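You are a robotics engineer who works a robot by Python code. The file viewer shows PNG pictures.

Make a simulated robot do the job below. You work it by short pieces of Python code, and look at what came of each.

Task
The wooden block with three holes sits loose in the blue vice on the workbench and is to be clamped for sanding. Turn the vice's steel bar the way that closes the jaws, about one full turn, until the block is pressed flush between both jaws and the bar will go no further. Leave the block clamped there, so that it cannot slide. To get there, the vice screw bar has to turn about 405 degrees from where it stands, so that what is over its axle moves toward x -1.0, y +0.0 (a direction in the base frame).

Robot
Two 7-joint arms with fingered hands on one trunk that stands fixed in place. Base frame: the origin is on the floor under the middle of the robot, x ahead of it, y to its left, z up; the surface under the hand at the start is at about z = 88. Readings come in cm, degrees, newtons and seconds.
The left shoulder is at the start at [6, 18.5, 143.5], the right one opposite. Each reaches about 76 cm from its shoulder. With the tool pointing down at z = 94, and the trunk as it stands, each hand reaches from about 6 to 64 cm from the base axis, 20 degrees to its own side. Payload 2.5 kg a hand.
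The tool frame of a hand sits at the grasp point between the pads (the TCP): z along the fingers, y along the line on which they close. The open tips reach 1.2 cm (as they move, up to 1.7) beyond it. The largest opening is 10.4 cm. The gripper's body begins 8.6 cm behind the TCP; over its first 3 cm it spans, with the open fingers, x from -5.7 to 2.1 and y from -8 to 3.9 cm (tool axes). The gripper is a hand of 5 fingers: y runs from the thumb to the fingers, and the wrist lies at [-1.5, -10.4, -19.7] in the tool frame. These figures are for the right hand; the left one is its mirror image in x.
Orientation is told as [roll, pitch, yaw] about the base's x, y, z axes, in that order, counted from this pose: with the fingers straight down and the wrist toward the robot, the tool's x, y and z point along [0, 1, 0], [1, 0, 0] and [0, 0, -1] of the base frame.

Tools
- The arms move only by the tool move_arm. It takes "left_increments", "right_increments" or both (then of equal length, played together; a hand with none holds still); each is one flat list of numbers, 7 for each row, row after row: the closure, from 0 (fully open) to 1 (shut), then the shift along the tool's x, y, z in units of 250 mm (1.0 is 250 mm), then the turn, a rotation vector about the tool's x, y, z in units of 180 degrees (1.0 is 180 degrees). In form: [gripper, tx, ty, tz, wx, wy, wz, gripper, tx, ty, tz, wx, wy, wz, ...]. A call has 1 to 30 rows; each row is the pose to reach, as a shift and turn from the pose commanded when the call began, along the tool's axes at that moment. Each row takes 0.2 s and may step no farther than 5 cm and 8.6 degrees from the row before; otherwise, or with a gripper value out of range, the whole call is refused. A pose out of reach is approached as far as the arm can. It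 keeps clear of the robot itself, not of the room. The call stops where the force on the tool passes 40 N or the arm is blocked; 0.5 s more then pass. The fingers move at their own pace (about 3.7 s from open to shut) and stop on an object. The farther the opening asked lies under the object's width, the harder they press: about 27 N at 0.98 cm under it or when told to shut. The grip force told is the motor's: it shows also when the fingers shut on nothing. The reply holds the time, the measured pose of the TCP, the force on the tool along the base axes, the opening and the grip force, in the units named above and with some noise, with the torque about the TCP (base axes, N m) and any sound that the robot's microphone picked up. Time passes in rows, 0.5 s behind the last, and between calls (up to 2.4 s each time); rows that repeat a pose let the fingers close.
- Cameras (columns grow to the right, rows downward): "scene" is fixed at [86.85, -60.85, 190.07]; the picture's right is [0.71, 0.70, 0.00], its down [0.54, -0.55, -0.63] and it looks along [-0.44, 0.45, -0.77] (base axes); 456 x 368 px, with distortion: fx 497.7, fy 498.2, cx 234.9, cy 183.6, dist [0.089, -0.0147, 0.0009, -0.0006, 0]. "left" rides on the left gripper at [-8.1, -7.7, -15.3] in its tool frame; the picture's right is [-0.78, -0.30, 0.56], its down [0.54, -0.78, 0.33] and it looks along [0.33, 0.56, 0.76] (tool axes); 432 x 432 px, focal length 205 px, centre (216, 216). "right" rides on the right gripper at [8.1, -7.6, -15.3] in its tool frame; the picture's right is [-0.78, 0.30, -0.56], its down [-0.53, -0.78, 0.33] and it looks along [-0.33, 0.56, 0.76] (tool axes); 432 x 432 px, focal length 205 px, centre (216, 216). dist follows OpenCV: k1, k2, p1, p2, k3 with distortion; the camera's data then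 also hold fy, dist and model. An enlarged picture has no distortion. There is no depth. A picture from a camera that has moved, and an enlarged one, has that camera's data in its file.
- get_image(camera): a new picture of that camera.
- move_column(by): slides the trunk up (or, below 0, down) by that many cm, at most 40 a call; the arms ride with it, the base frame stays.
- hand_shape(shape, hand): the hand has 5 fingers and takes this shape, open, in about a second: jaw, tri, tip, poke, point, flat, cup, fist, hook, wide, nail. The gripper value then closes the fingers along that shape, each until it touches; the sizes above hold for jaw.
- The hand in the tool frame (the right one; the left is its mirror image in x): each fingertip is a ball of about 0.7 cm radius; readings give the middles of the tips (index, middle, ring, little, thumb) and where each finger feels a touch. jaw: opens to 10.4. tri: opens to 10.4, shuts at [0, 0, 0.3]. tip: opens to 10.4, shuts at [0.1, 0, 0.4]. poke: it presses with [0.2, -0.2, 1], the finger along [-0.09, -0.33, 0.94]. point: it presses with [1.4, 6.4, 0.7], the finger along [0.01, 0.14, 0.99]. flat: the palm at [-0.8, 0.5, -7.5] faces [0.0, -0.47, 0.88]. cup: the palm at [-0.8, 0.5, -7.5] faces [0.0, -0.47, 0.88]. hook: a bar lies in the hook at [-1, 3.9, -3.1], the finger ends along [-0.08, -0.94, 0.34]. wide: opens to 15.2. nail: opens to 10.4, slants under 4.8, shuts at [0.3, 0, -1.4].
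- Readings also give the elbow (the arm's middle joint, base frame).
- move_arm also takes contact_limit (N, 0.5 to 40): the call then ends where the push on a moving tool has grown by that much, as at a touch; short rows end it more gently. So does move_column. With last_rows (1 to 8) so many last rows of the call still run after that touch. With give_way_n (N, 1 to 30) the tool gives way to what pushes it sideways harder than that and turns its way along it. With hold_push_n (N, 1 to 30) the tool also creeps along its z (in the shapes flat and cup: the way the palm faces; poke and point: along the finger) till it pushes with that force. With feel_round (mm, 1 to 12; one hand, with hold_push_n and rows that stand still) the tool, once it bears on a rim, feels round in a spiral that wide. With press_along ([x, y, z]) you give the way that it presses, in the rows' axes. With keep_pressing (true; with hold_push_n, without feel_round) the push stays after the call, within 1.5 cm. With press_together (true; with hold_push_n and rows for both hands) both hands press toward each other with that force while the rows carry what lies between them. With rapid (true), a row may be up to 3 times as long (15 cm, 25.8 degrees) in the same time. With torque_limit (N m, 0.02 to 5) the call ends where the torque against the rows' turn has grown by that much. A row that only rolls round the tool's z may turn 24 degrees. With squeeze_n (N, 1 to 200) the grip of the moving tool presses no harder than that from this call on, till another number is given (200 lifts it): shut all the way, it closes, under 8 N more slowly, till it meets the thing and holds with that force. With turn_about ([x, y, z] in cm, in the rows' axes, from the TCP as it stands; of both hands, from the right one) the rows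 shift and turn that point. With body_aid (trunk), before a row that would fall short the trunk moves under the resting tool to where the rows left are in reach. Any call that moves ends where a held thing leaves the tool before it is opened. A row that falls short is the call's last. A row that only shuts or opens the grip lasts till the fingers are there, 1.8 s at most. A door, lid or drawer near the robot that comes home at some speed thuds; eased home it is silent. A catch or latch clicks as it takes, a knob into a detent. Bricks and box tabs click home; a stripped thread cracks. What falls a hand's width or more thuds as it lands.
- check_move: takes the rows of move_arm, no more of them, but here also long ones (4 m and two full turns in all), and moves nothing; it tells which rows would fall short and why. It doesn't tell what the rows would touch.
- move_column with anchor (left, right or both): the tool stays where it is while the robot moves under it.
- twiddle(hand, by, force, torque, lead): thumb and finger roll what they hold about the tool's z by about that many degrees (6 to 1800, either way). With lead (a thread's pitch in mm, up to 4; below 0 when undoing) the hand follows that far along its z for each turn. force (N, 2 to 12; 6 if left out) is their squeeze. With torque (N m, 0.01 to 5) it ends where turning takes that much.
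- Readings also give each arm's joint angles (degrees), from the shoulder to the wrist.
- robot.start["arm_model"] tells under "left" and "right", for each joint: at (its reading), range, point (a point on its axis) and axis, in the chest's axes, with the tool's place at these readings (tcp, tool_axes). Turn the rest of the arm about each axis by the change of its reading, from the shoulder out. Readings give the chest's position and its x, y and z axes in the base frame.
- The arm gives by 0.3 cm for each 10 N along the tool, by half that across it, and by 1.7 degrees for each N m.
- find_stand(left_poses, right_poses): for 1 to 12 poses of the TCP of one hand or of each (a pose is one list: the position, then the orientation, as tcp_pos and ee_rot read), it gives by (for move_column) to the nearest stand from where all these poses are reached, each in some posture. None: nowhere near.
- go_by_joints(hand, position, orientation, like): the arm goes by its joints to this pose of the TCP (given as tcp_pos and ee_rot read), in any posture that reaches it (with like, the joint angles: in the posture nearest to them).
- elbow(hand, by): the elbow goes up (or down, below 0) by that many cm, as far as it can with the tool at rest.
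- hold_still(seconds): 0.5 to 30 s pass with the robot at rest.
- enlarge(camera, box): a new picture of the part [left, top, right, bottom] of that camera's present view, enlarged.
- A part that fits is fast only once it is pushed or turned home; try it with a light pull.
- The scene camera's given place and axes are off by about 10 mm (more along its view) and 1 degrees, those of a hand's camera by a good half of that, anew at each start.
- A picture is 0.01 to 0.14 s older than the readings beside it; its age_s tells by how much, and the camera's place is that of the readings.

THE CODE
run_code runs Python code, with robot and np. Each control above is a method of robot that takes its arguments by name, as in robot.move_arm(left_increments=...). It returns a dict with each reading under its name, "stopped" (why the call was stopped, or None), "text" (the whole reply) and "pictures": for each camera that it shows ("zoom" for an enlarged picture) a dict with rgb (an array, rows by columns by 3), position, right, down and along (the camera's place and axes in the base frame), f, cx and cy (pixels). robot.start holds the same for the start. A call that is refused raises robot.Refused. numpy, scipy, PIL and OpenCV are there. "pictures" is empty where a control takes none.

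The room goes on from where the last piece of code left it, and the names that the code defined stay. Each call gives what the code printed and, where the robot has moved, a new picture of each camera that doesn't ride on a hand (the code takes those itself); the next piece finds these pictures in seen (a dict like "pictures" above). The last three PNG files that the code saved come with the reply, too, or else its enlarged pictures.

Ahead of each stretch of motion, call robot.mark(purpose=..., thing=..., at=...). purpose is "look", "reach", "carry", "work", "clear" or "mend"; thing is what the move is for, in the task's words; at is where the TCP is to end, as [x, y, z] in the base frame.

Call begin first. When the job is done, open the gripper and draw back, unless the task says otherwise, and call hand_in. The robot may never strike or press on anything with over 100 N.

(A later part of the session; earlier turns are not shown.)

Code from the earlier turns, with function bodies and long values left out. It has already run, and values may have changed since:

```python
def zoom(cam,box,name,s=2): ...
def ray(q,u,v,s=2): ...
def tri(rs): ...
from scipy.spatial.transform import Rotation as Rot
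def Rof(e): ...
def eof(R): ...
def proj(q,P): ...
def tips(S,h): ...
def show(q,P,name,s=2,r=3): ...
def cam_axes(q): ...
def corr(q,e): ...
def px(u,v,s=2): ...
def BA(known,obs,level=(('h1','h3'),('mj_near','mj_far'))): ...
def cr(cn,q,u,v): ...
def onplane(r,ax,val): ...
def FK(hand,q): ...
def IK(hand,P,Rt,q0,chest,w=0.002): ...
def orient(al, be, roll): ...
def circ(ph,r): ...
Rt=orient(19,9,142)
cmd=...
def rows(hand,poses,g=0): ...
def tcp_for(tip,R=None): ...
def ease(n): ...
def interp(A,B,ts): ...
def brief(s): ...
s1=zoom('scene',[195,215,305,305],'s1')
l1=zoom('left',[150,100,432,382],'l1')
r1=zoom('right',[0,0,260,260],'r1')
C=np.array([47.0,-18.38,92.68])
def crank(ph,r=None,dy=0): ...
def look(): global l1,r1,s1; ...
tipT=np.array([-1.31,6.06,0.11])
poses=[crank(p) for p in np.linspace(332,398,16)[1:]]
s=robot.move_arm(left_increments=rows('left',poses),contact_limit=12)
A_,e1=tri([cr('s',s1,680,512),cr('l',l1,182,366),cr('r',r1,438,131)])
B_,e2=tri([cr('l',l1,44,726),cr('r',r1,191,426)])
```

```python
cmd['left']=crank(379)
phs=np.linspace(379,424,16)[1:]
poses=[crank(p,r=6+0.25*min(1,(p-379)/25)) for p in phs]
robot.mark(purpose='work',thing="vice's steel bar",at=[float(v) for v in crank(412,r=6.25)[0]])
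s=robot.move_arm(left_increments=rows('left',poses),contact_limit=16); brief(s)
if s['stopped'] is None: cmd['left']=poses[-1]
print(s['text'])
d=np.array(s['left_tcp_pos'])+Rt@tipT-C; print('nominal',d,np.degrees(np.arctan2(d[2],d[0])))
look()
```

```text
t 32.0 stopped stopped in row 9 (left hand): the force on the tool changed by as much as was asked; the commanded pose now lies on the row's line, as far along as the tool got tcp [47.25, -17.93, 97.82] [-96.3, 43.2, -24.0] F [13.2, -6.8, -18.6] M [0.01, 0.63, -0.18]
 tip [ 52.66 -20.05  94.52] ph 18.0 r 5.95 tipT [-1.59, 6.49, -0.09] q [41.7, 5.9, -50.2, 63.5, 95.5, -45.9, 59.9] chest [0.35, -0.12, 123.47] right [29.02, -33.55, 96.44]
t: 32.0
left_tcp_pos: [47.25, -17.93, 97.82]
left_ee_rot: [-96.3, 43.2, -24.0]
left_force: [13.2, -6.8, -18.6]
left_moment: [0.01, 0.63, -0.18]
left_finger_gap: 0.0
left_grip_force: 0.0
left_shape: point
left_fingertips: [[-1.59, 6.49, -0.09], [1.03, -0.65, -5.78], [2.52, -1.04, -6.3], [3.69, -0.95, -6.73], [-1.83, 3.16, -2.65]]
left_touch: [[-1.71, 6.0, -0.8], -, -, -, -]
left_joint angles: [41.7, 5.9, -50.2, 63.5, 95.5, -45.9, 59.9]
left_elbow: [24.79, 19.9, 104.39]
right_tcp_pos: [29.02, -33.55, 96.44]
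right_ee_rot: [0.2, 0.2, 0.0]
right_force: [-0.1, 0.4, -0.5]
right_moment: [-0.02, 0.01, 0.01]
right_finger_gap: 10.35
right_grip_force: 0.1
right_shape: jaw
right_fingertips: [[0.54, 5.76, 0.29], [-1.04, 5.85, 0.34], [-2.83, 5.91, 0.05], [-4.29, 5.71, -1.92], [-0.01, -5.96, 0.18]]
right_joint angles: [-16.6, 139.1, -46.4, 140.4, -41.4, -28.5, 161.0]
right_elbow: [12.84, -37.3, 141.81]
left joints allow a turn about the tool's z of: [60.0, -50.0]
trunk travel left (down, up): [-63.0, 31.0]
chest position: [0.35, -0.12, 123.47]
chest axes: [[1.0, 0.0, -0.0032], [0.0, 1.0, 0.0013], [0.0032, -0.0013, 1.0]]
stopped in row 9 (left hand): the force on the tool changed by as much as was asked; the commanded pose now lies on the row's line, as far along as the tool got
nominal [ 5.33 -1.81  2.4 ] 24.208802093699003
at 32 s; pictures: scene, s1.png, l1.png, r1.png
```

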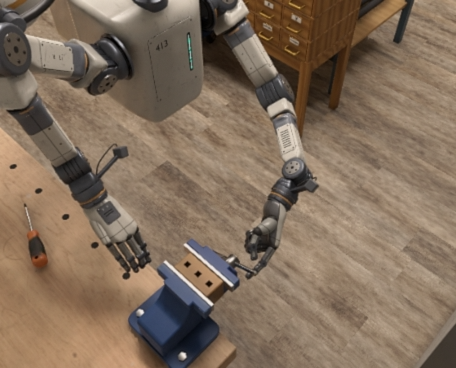

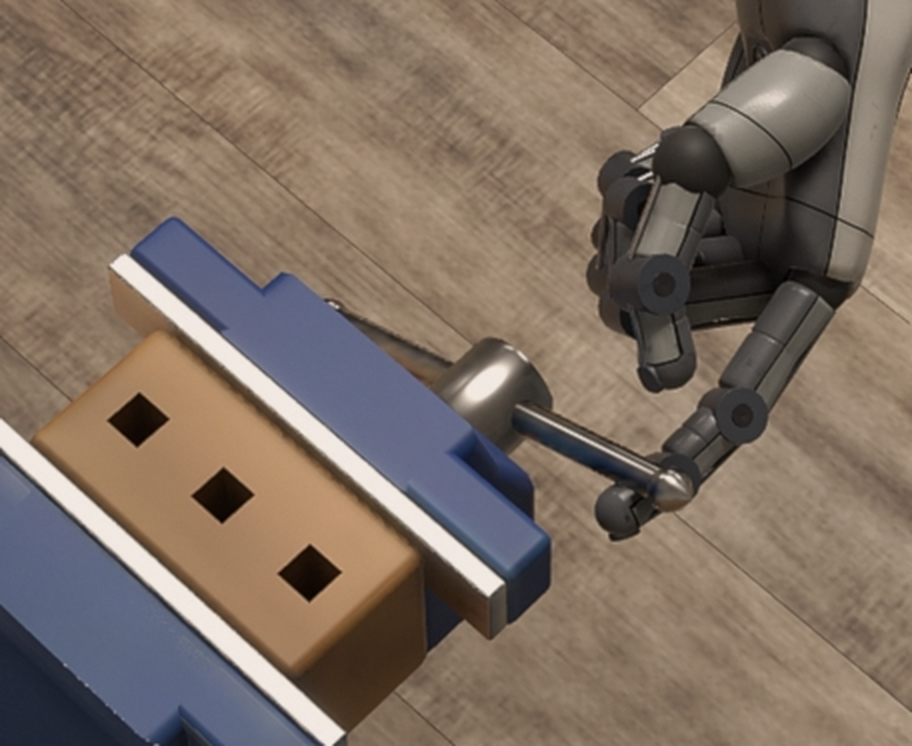

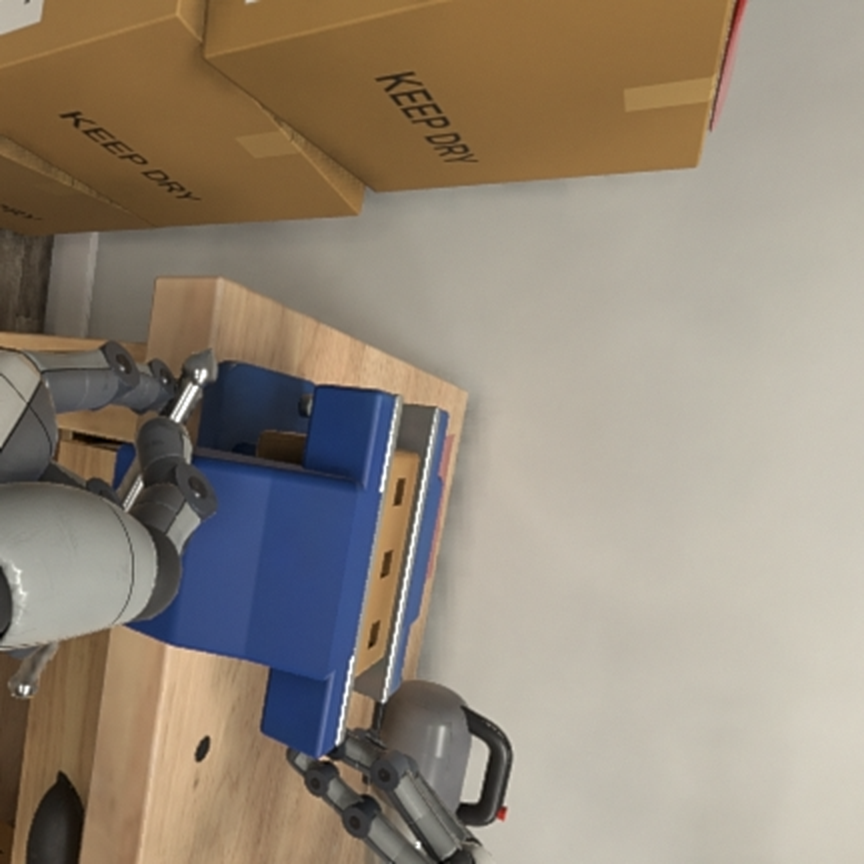

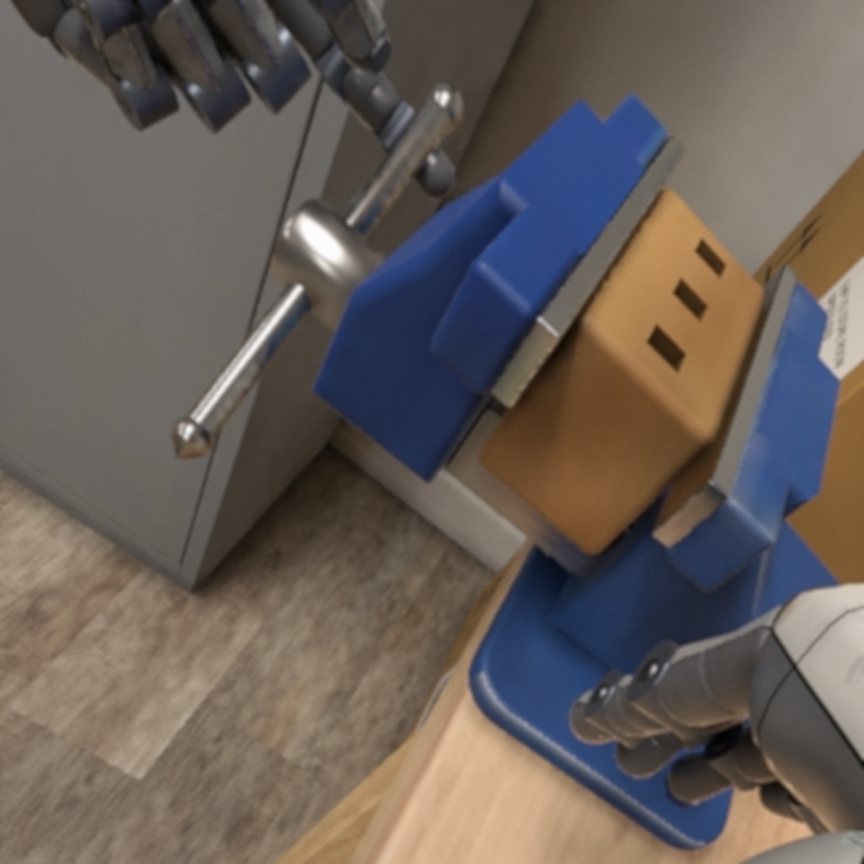

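```python
A_,e1=tri([cr('s',s1,672,489),cr('l',l1,200,369),cr('r',r1,445,105)]);B_,e2=tri([cr('l',l1,24,686),cr('r',r1,192,438)])
print(A_,e1,B_,e2,360+np.degrees(np.arctan2(*(A_-B_)[[2,0]])))
Rm=Rof(s['left_ee_rot']); ct=np.array(s['left_tcp_pos'])+Rm@np.array(s['left_touch'][0]); print('contact',ct,ct-C, np.cross(ct-C,s['left_force'])/100)
print('torque about axle',np.cross(np.array(s['left_tcp_pos'])-C,s['left_force'])/100+s['left_moment'])
print('rot err',np.degrees(Rot.from_matrix(Rm@Rt.T).as_rotvec()))
```

```text
[ 53.69 -19.13  96.15] [0.12, 0.12, 0.02] [ 40.06 -19.17  89.5 ] [0.02, 0.02] 386.02277228700933
contact [ 52.65 -19.26  94.89] [ 5.65 -0.88  2.21] [ 0.31  1.34 -0.27]
torque about axle [ 0.28  1.35 -0.26]
rot err [1.83 4.35 0.35]
at 32 s; pictures: none, as the robot has not moved
```

```python
cmd['left']=crank(386)
phs=np.linspace(386,430,23)[1:]
poses=[crank(p,r=6+0.5*min(1,(p-386)/20),dy=-0.35*min(1,(p-386)/12)) for p in phs]
robot.mark(purpose='work',thing="vice's steel bar",at=[float(v) for v in crank(403,r=6.1)[0]])
s=robot.move_arm(left_increments=rows('left',poses),contact_limit=13); brief(s)
if s['stopped'] is None: cmd['left']=poses[-1]
print(s['text'])
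d=np.array(s['left_tcp_pos'])+Rt@tipT-C; print('nominal',d,np.degrees(np.arctan2(d[2],d[0])))
print('torque about axle',np.cross(np.array(s['left_tcp_pos'])-C,s['left_force'])/100+s['left_moment'])
look()
```

```text
t 34.8 stopped stopped in row 11 (left hand): the force on the tool changed by as much as was asked; the commanded pose now lies on the row's line, as far along as the tool got tcp [47.16, -17.99, 98.2] [-96.2, 46.0, -23.5] F [14.8, -6.6, -21.3] M [0.06, 0.71, -0.22]
 tip [ 52.76 -19.92  94.6 ] ph 18.5 r 6.07 tipT [-1.79, 6.69, -0.27] q [42.3, 7.0, -51.4, 66.1, 93.2, -46.1, 66.4] chest [0.35, -0.12, 123.47] right [29.02, -33.55, 96.42]
t: 34.8
left_tcp_pos: [47.16, -17.99, 98.2]
left_ee_rot: [-96.2, 46.0, -23.5]
left_force: [14.8, -6.6, -21.3]
left_moment: [0.06, 0.71, -0.22]
left_finger_gap: 0.0
left_grip_force: 0.2
left_shape: point
left_fingertips: [[-1.79, 6.69, -0.27], [1.03, -0.65, -5.78], [2.52, -1.04, -6.3], [3.69, -0.95, -6.73], [-1.83, 3.16, -2.65]]
left_touch: [[-1.78, 6.33, -0.79], -, -, -, -]
left_joint angles: [42.3, 7.0, -51.4, 66.1, 93.2, -46.1, 66.4]
left_elbow: [24.71, 20.34, 104.5]
right_tcp_pos: [29.02, -33.55, 96.42]
right_ee_rot: [0.2, 0.2, 0.0]
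right_force: [-0.2, 0.1, -0.1]
right_moment: [-0.01, 0.01, -0.01]
right_finger_gap: 10.35
right_grip_force: 0.1
right_shape: jaw
right_fingertips: [[0.54, 5.76, 0.29], [-1.04, 5.85, 0.34], [-2.83, 5.91, 0.05], [-4.29, 5.71, -1.92], [-0.01, -5.96, 0.18]]
right_joint angles: [-16.7, 139.0, -46.4, 140.4, -41.3, -28.6, 161.0]
right_elbow: [12.84, -37.3, 141.81]
left joints allow a turn about the tool's z of: [60.0, -50.0]
trunk travel left (down, up): [-63.0, 31.0]
chest position: [0.35, -0.12, 123.47]
chest axes: [[1.0, 0.0, -0.0033], [0.0, 1.0, 0.0013], [0.0033, -0.0013, 1.0]]
stopped in row 11 (left hand): the force on the tool changed by as much as was asked; the commanded pose now lies on the row's line, as far along as the tool got
nominal [ 5.24 -1.87  2.78] 27.914196094669766
torque about axle [ 0.34  1.56 -0.29]
at 35 s; pictures: scene, s1.png, l1.png, r1.png
```

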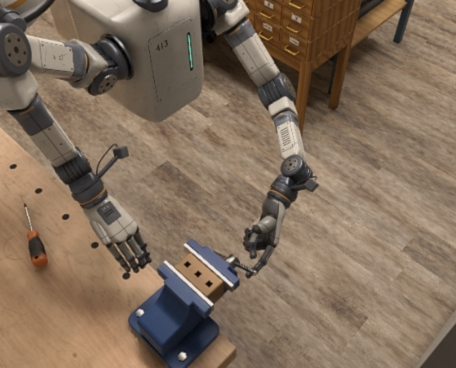

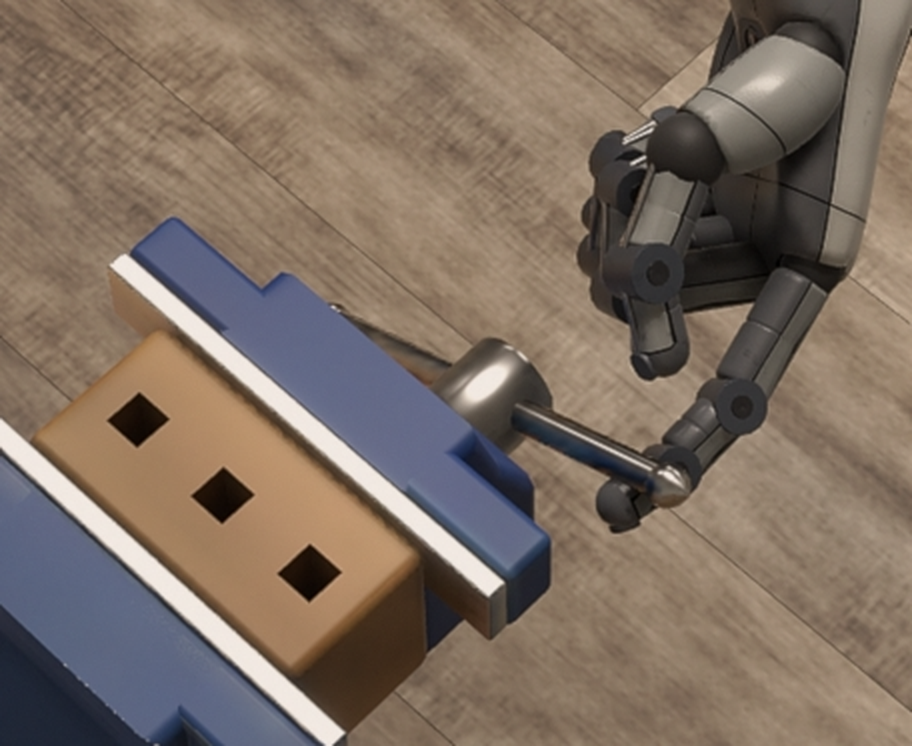

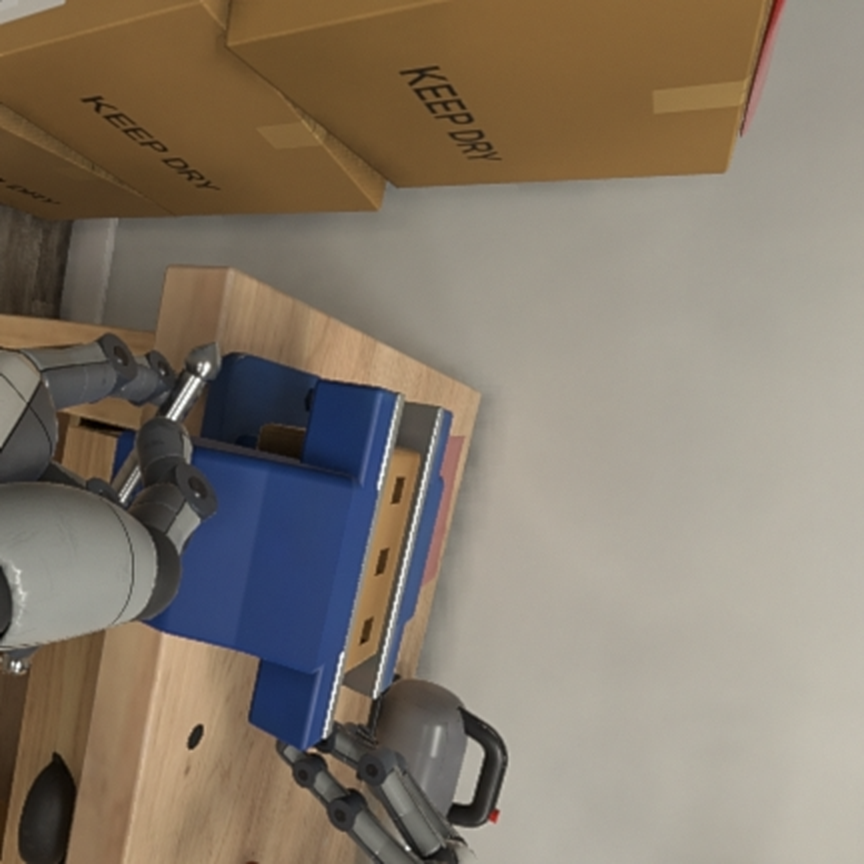

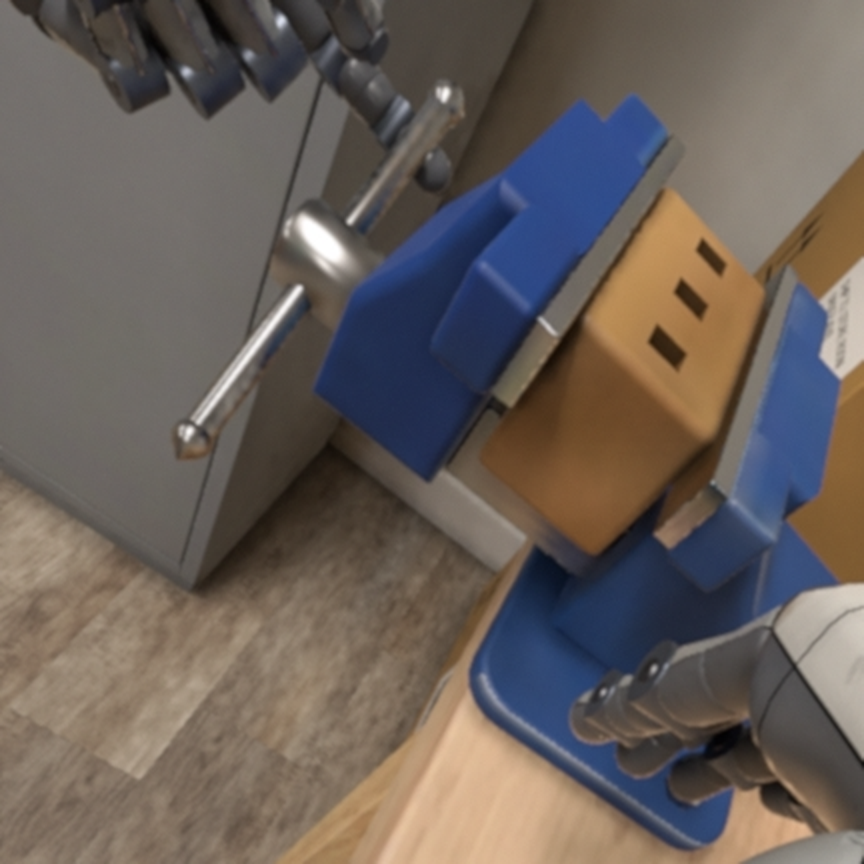

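```python
s1_loaded=s1
cmd['left']=crank(389)
poses=[crank(389+(362-389)*t,r=6+0.2*t) for t in ease(7)]
robot.mark(purpose='clear',thing="vice's steel bar",at=[float(v) for v in poses[-1][0]])
s=robot.move_arm(left_increments=rows('left',poses)); brief(s)
print(s['text'])
cmd['left']=(np.array(s['left_tcp_pos']),Rof(s['left_ee_rot']))
look()
```

```text
t 36.7 stopped None tcp [47.38, -18.04, 96.59] [-96.3, 44.0, -23.7] F [4.0, -2.2, -3.7] M [-0.01, 0.03, -0.01]
 tip [ 51.38 -20.09  94.04] ph 17.3 r 4.59 tipT [-1.25, 5.0, 0.41] q [41.1, 4.3, -49.3, 59.8, 95.8, -46.2, 57.4] chest [0.02, -0.06, 123.49] right [28.75, -33.39, 96.58]
t: 36.7
left_tcp_pos: [47.38, -18.04, 96.59]
left_ee_rot: [-96.3, 44.0, -23.7]
left_force: [4.0, -2.2, -3.7]
left_moment: [-0.01, 0.03, -0.01]
left_finger_gap: 9.6
left_grip_force: 0.1
left_shape: point
left_fingertips: [[-1.25, 5.0, 0.41], [1.03, -0.65, -5.78], [2.52, -1.04, -6.3], [3.69, -0.95, -6.73], [-1.83, 3.16, -2.65]]
left_touch: [[-1.39, 4.64, -0.02], -, -, -, -]
left_joint angles: [41.1, 4.3, -49.3, 59.8, 95.8, -46.2, 57.4]
left_elbow: [24.85, 19.11, 103.97]
right_tcp_pos: [28.75, -33.39, 96.58]
right_ee_rot: [0.2, 0.1, 0.0]
right_force: [-0.4, 0.7, -0.1]
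right_moment: [0.0, -0.04, 0.0]
right_finger_gap: 10.35
right_grip_force: 0.0
right_shape: jaw
right_fingertips: [[0.54, 5.76, 0.29], [-1.04, 5.85, 0.34], [-2.83, 5.91, 0.05], [-4.29, 5.71, -1.92], [-0.01, -5.96, 0.18]]
right_joint angles: [-16.7, 139.0, -46.4, 140.4, -41.3, -28.6, 160.9]
right_elbow: [12.77, -37.3, 141.6]
left joints allow a turn about the tool's z of: [50.0, -40.0]
trunk travel left (down, up): [-63.0, 31.0]
chest position: [0.02, -0.06, 123.49]
chest axes: [[1.0, 0.0, -0.0009], [0.0, 1.0, 0.0003], [0.0009, -0.0003, 1.0]]
at 37 s; pictures: scene, s1.png, l1.png, r1.png
```

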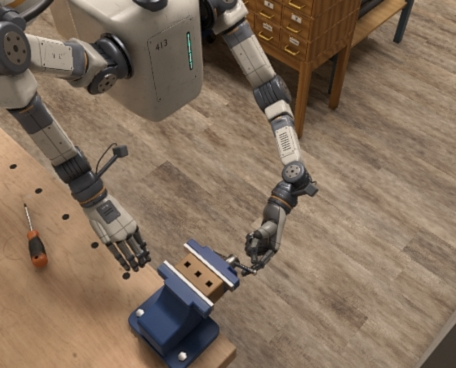

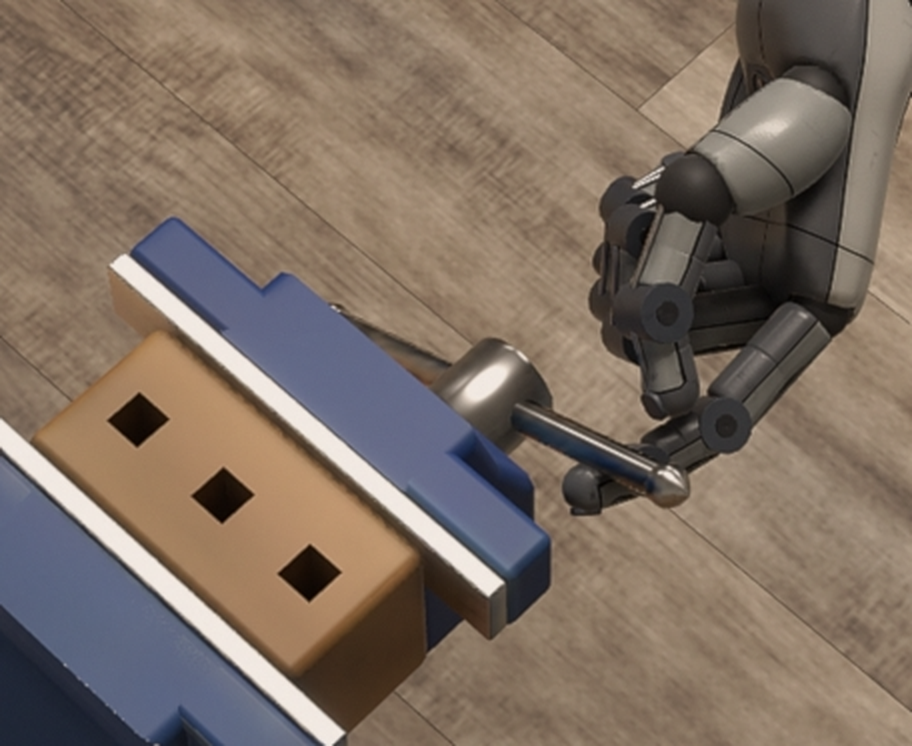

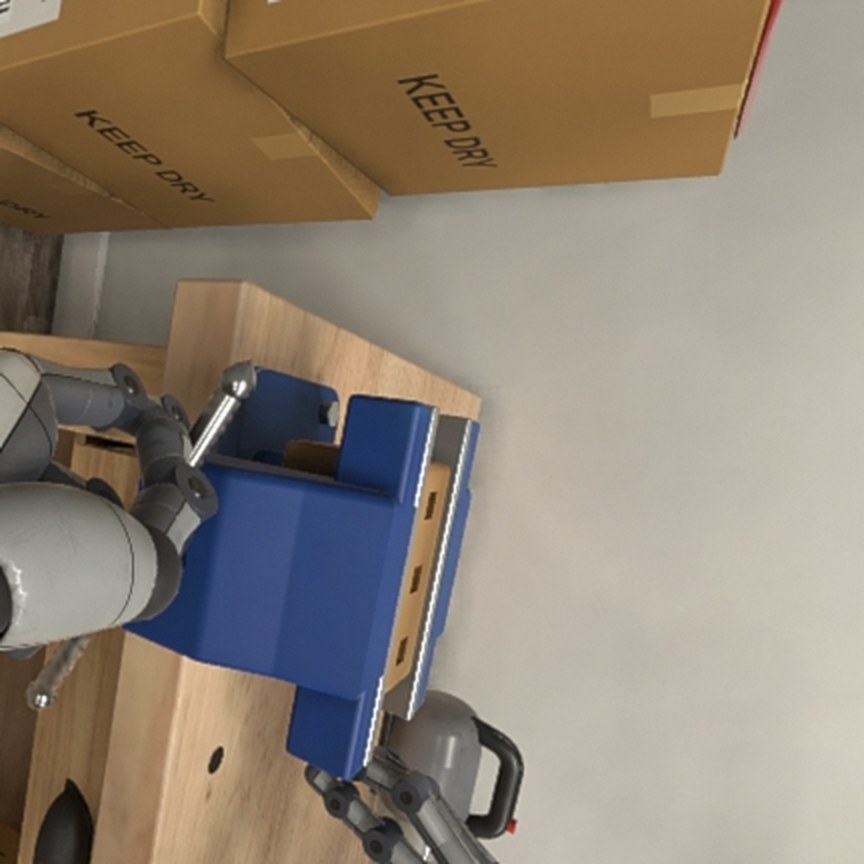

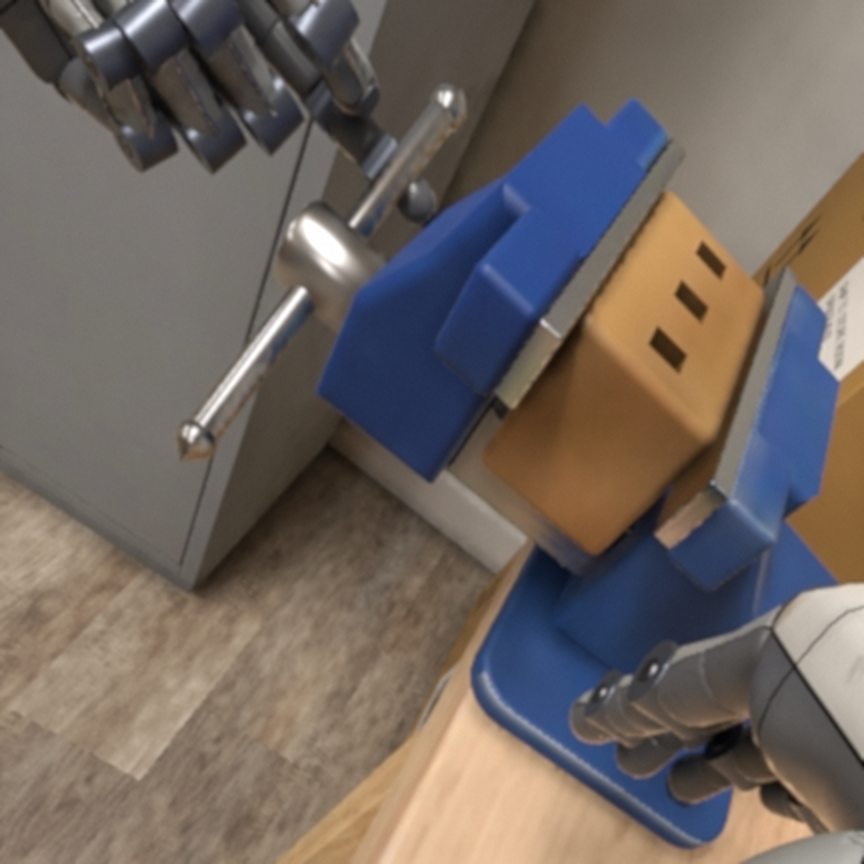

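```python
s2=robot.get_image(camera='left'); print(s2['text'])
A_,e1=tri([cr('s',s1,669,485),cr('l',l1,238,381),cr('r',r1,448,104)]);B_,e2=tri([cr('l',l1,41,694),cr('r',r1,196,440)])
print(A_,e1,B_,e2,360+np.degrees(np.arctan2(*(A_-B_)[[2,0]])))
g1=zoom('right',[180,40,300,170],'g1'); g2=zoom('scene',[155,232,245,320],'g2'); g3=zoom('scene',[215,235,291,297],'g3')
```

```text
taken
[ 53.64 -19.21  96.36] [0.1, 0.11, 0.04] [ 40.26 -19.27  89.37] [0.04, 0.04] 387.5793462095734
g1 432 432 {'position': array([ 21.15, -25.31, 111.83]), 'right': array([ 0.3 , -0.78,  0.56]), 'down': array([-0.78, -0.53, -0.33]), 'along': array([ 0.55, -0.33, -0.76]), 'f': 681.0, 'cx': 136.2, 'cy': 584.9, 'age_s': 0.076}
g2 456 373 {'position': array([ 86.85, -60.85, 190.07]), 'right': array([0.71, 0.7 , 0.  ]), 'down': array([ 0.54, -0.55, -0.63]), 'along': array([-0.44,  0.45, -0.77]), 'f': 2127.8, 'cx': 376.5, 'cy': -205.9, 'age_s': 0.097}
g3 456 373 {'position': array([ 86.85, -60.85, 190.07]), 'right': array([0.71, 0.7 , 0.  ]), 'down': array([ 0.54, -0.55, -0.63]), 'along': array([-0.44,  0.45, -0.77]), 'f': 2992.3, 'cx': 119.5, 'cy': -306.7, 'age_s': 0.097}
at 37 s; pictures: g1.png, g2.png, g3.png
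```

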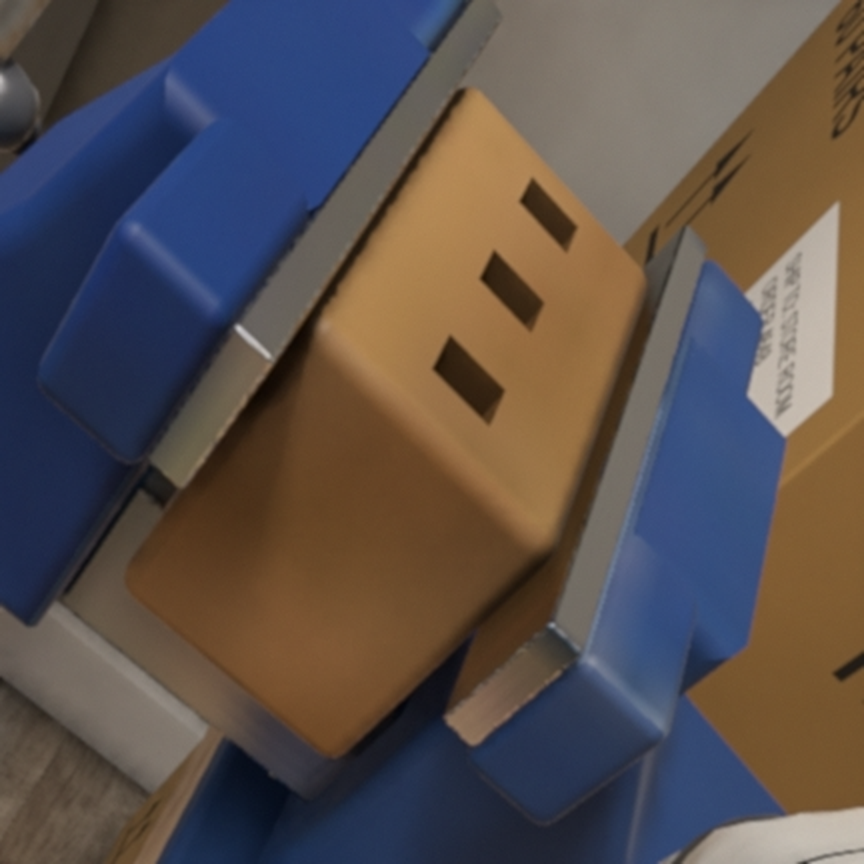

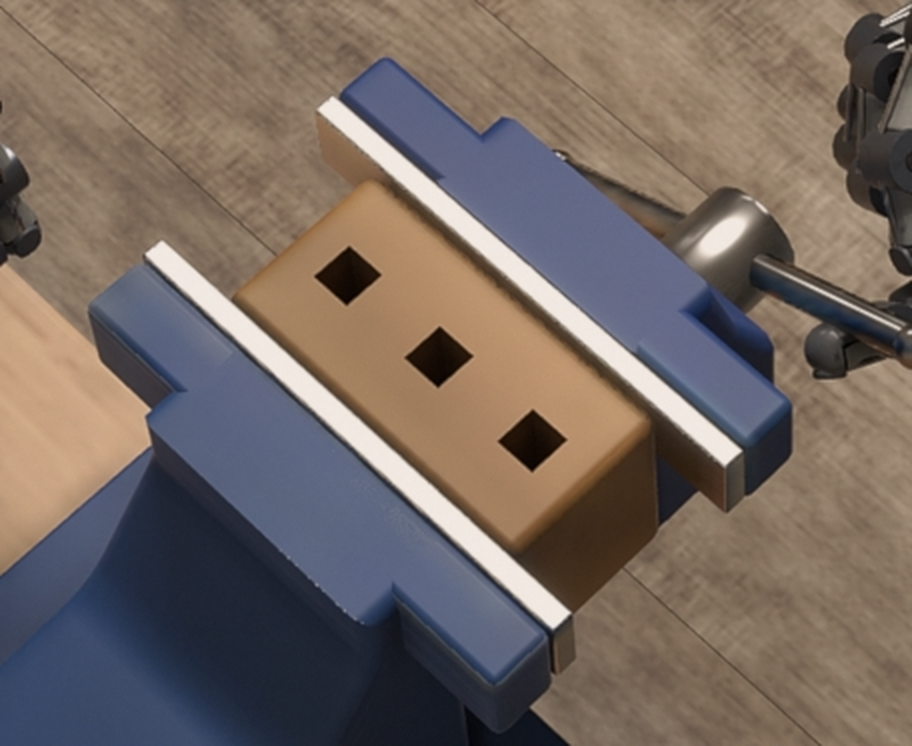

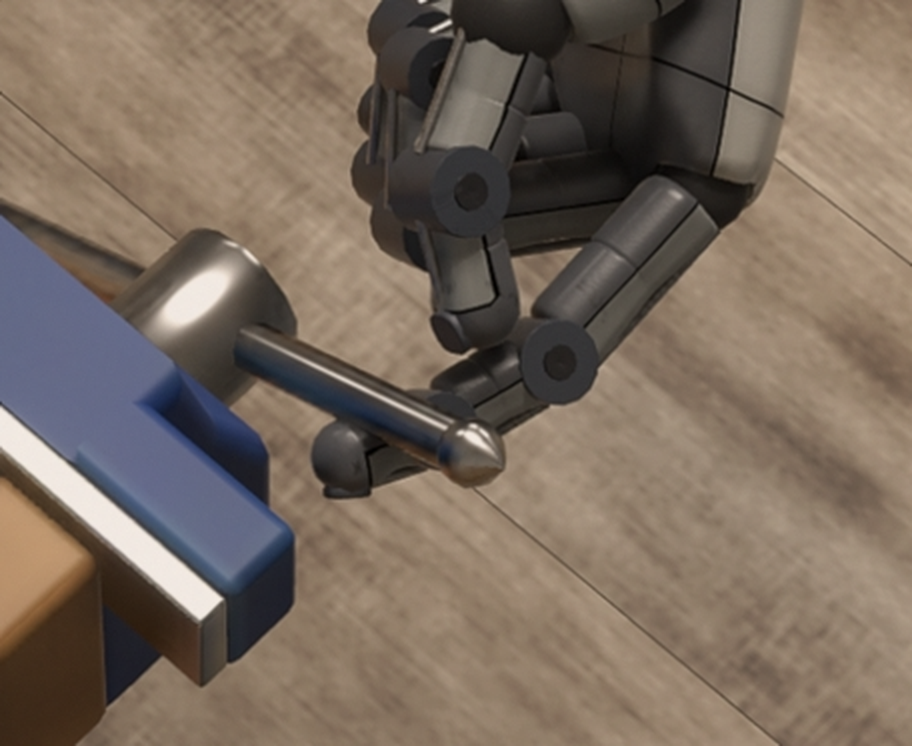

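```python
TH=27.5
u=circ(TH,1); t=circ(TH+90,1)
def barco(s):
    d=tips(s,'left')[0]-C; out='tip along %.2f normal %.2f y %.2f'%(d@u,d@t,d[1]+C[1])
    if s.get('left_touch') and not isinstance(s['left_touch'][0],(str,type(None))):
        d=np.array(s['left_tcp_pos'])+Rof(s['left_ee_rot'])@np.array(s['left_touch'][0])-C; out+=' touch along %.2f normal %.2f'%(d@u,d@t)
    F=np.array(s['left_force']); print(out,'F along %.1f normal %.1f'%(F@u,F@t),'axle torque',(np.cross(np.array(s['left_tcp_pos'])-C,F)/100+s['left_moment'])[1].round(2))
barco(s)
P0,Rc=cmd['left']
d=P0+Rc@np.array([-1.4,6.0,-1.0])-C; print('finger axis at the bar when straight',d@u,d@t,d[1]+C[1])
shift=6.75-d@u; print(shift)
ts=ease(5)
poses=[(P0-t*1.0*min(1,1.6*k)+u*shift*k+np.array([0,-0.15,0])*k,Rc) for k in ts]
robot.mark(purpose='work',thing="vice's steel bar",at=[float(v) for v in poses[-1][0]+t*3])
s=robot.move_arm(left_increments=rows('left',poses),contact_limit=12); brief(s); barco(s)
cmd['left']=(np.array(s['left_tcp_pos']),Rof(s['left_ee_rot']))
look()
```

```text
tip along 4.52 normal -0.82 y -20.09 touch along 4.66 normal -0.53 F along 1.8 normal -5.1 axle torque 0.2
finger axis at the bar when straight 5.281567252420263 -2.000707119889714 -19.081920533209505
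1.4684327475797367
t 38.1 stopped None tcp [48.79, -18.07, 96.3] [-96.3, 44.2, -23.7] F [-0.4, 0.1, -0.2] M [0.02, -0.04, 0.03]
 tip [ 53.81 -20.02  93.02] ph 2.9 r 6.82 tipT [-1.42, 6.14, -0.08] q [43.7, 1.2, -47.5, 51.8, 97.9, -48.4, 52.5] chest [-0.06, -0.01, 123.59] right [28.71, -33.43, 96.69]
tip along 6.20 normal -2.84 y -20.02 F along -0.4 normal 0.0 axle torque -0.05
at 38 s; pictures: scene, s1.png, l1.png, r1.png
```

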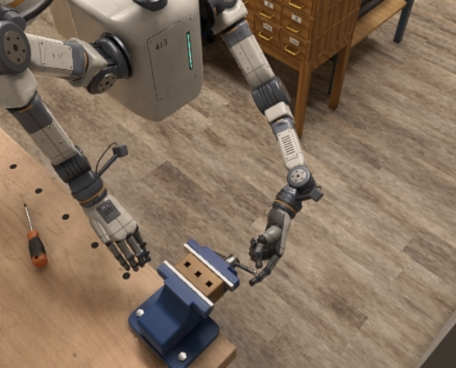

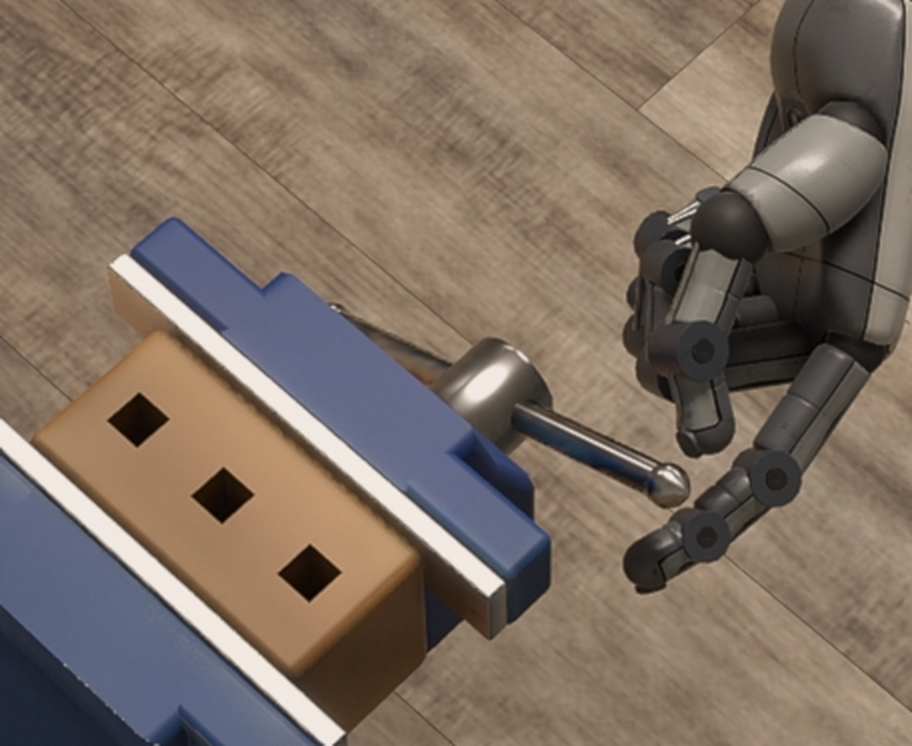

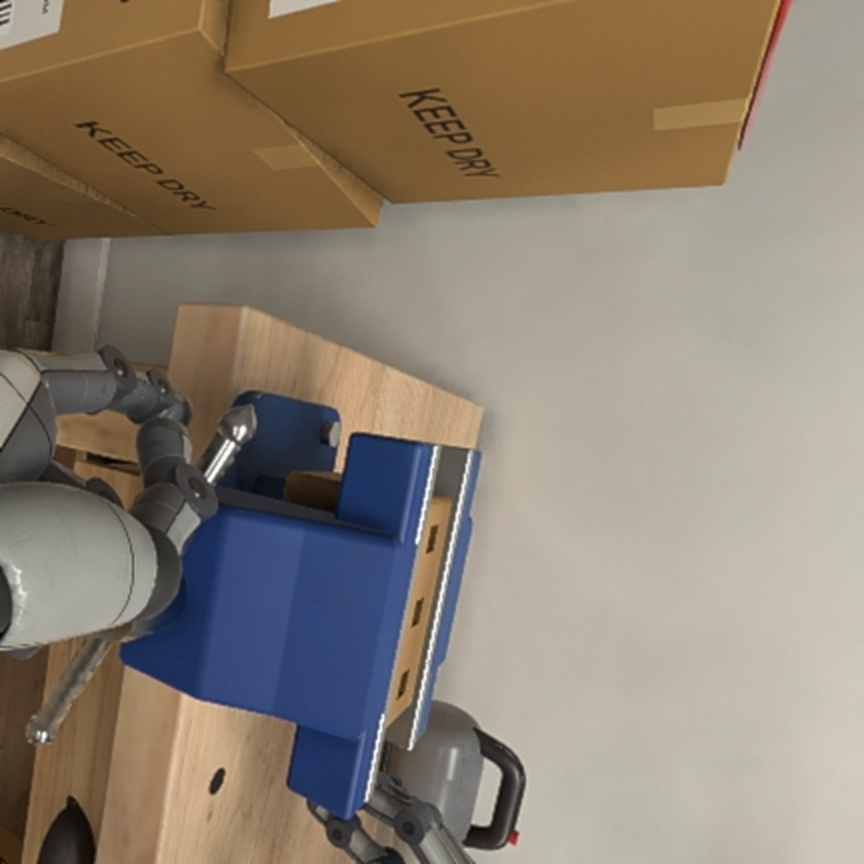

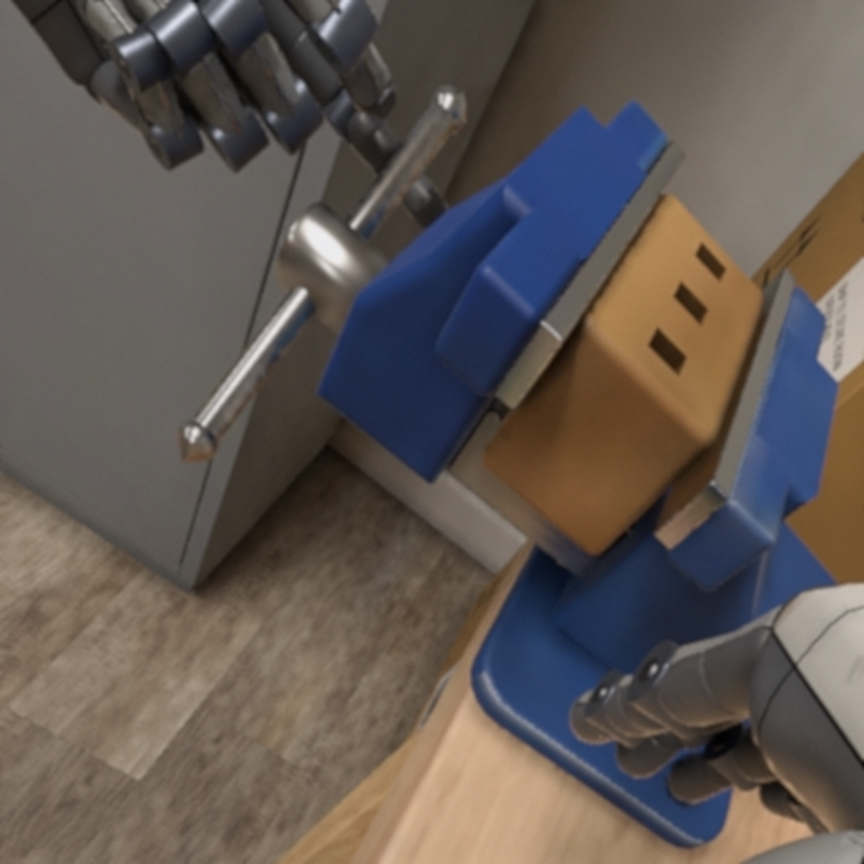

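```python
P0,Rc=cmd['left']
ds=np.cumsum([0.4]*4+[0.35]*8+[0.2]*17)
t2=circ(TH+91.5,1)
poses=[(P0+t2*k+(u*0.35+np.array([0,-0.3,0]))*min(1,k/1.3),Rc) for k in ds]
robot.mark(purpose='work',thing="vice's steel bar",at=[float(v) for v in P0+t2*3.3+u*0.35])
s=robot.move_arm(left_increments=rows('left',poses),contact_limit=37); brief(s); barco(s)
print(s['text'])
cmd['left']=(np.array(s['left_tcp_pos']),Rof(s['left_ee_rot']))
look()
```

```text
t 43.7 stopped stopped in row 26 (left hand): the force on the tool passed its limit at 54 N (the readings are from after the stop); the commanded pose is now the measured one tcp [46.97, -16.8, 101.21] [-93.6, 47.4, -18.9] F [0.3, -0.6, -0.5] M [0.0, 0.0, 0.02]
 tip [ 51.37 -18.53  98.52] ph 53.2 r 7.29 tipT [-1.64, 5.18, 0.31] q [44.1, 11.2, -52.6, 75.8, 85.6, -45.9, 81.4] chest [-0.04, 0.03, 123.48] right [28.7, -33.38, 96.69]
tip along 6.58 normal 3.16 y -18.53 F along 0.0 normal -0.6 axle torque 0.03
t: 43.7
left_tcp_pos: [46.97, -16.8, 101.21]
left_ee_rot: [-93.6, 47.4, -18.9]
left_force: [0.3, -0.6, -0.5]
left_moment: [0.0, 0.0, 0.02]
left_finger_gap: 9.6
left_grip_force: 0.0
left_shape: point
left_fingertips: [[-1.64, 5.18, 0.31], [1.03, -0.65, -5.78], [2.52, -1.04, -6.3], [3.69, -0.95, -6.73], [-1.83, 3.16, -2.65]]
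left_joint angles: [44.1, 11.2, -52.6, 75.8, 85.6, -45.9, 81.4]
left_elbow: [25.52, 22.09, 105.27]
right_tcp_pos: [28.7, -33.38, 96.69]
right_ee_rot: [-0.1, 0.0, 0.0]
right_force: [0.1, -0.4, -1.0]
right_moment: [0.01, 0.0, 0.02]
right_finger_gap: 10.35
right_grip_force: 0.0
right_shape: jaw
right_fingertips: [[0.54, 5.76, 0.29], [-1.04, 5.85, 0.34], [-2.83, 5.91, 0.05], [-4.29, 5.71, -1.92], [-0.01, -5.96, 0.18]]
right_joint angles: [-16.8, 138.9, -46.4, 140.4, -41.3, -28.6, 160.9]
right_elbow: [13.07, -37.32, 141.66]
left joints allow a turn about the tool's z of: [70.0, -60.0]
trunk travel left (down, up): [-63.1, 30.9]
chest position: [-0.04, 0.03, 123.48]
chest axes: [[1.0, 0.0, 0.0003], [0.0, 1.0, -0.0007], [-0.0003, 0.0007, 1.0]]
stops so far: 1, the hardest at 54 N
stopped in row 26 (left hand): the force on the tool passed its limit at 54 N (the readings are from after the stop); the commanded pose is now the measured one
at 44 s; hardest force stop 54 N; pictures: scene, s1.png, l1.png, r1.png
```

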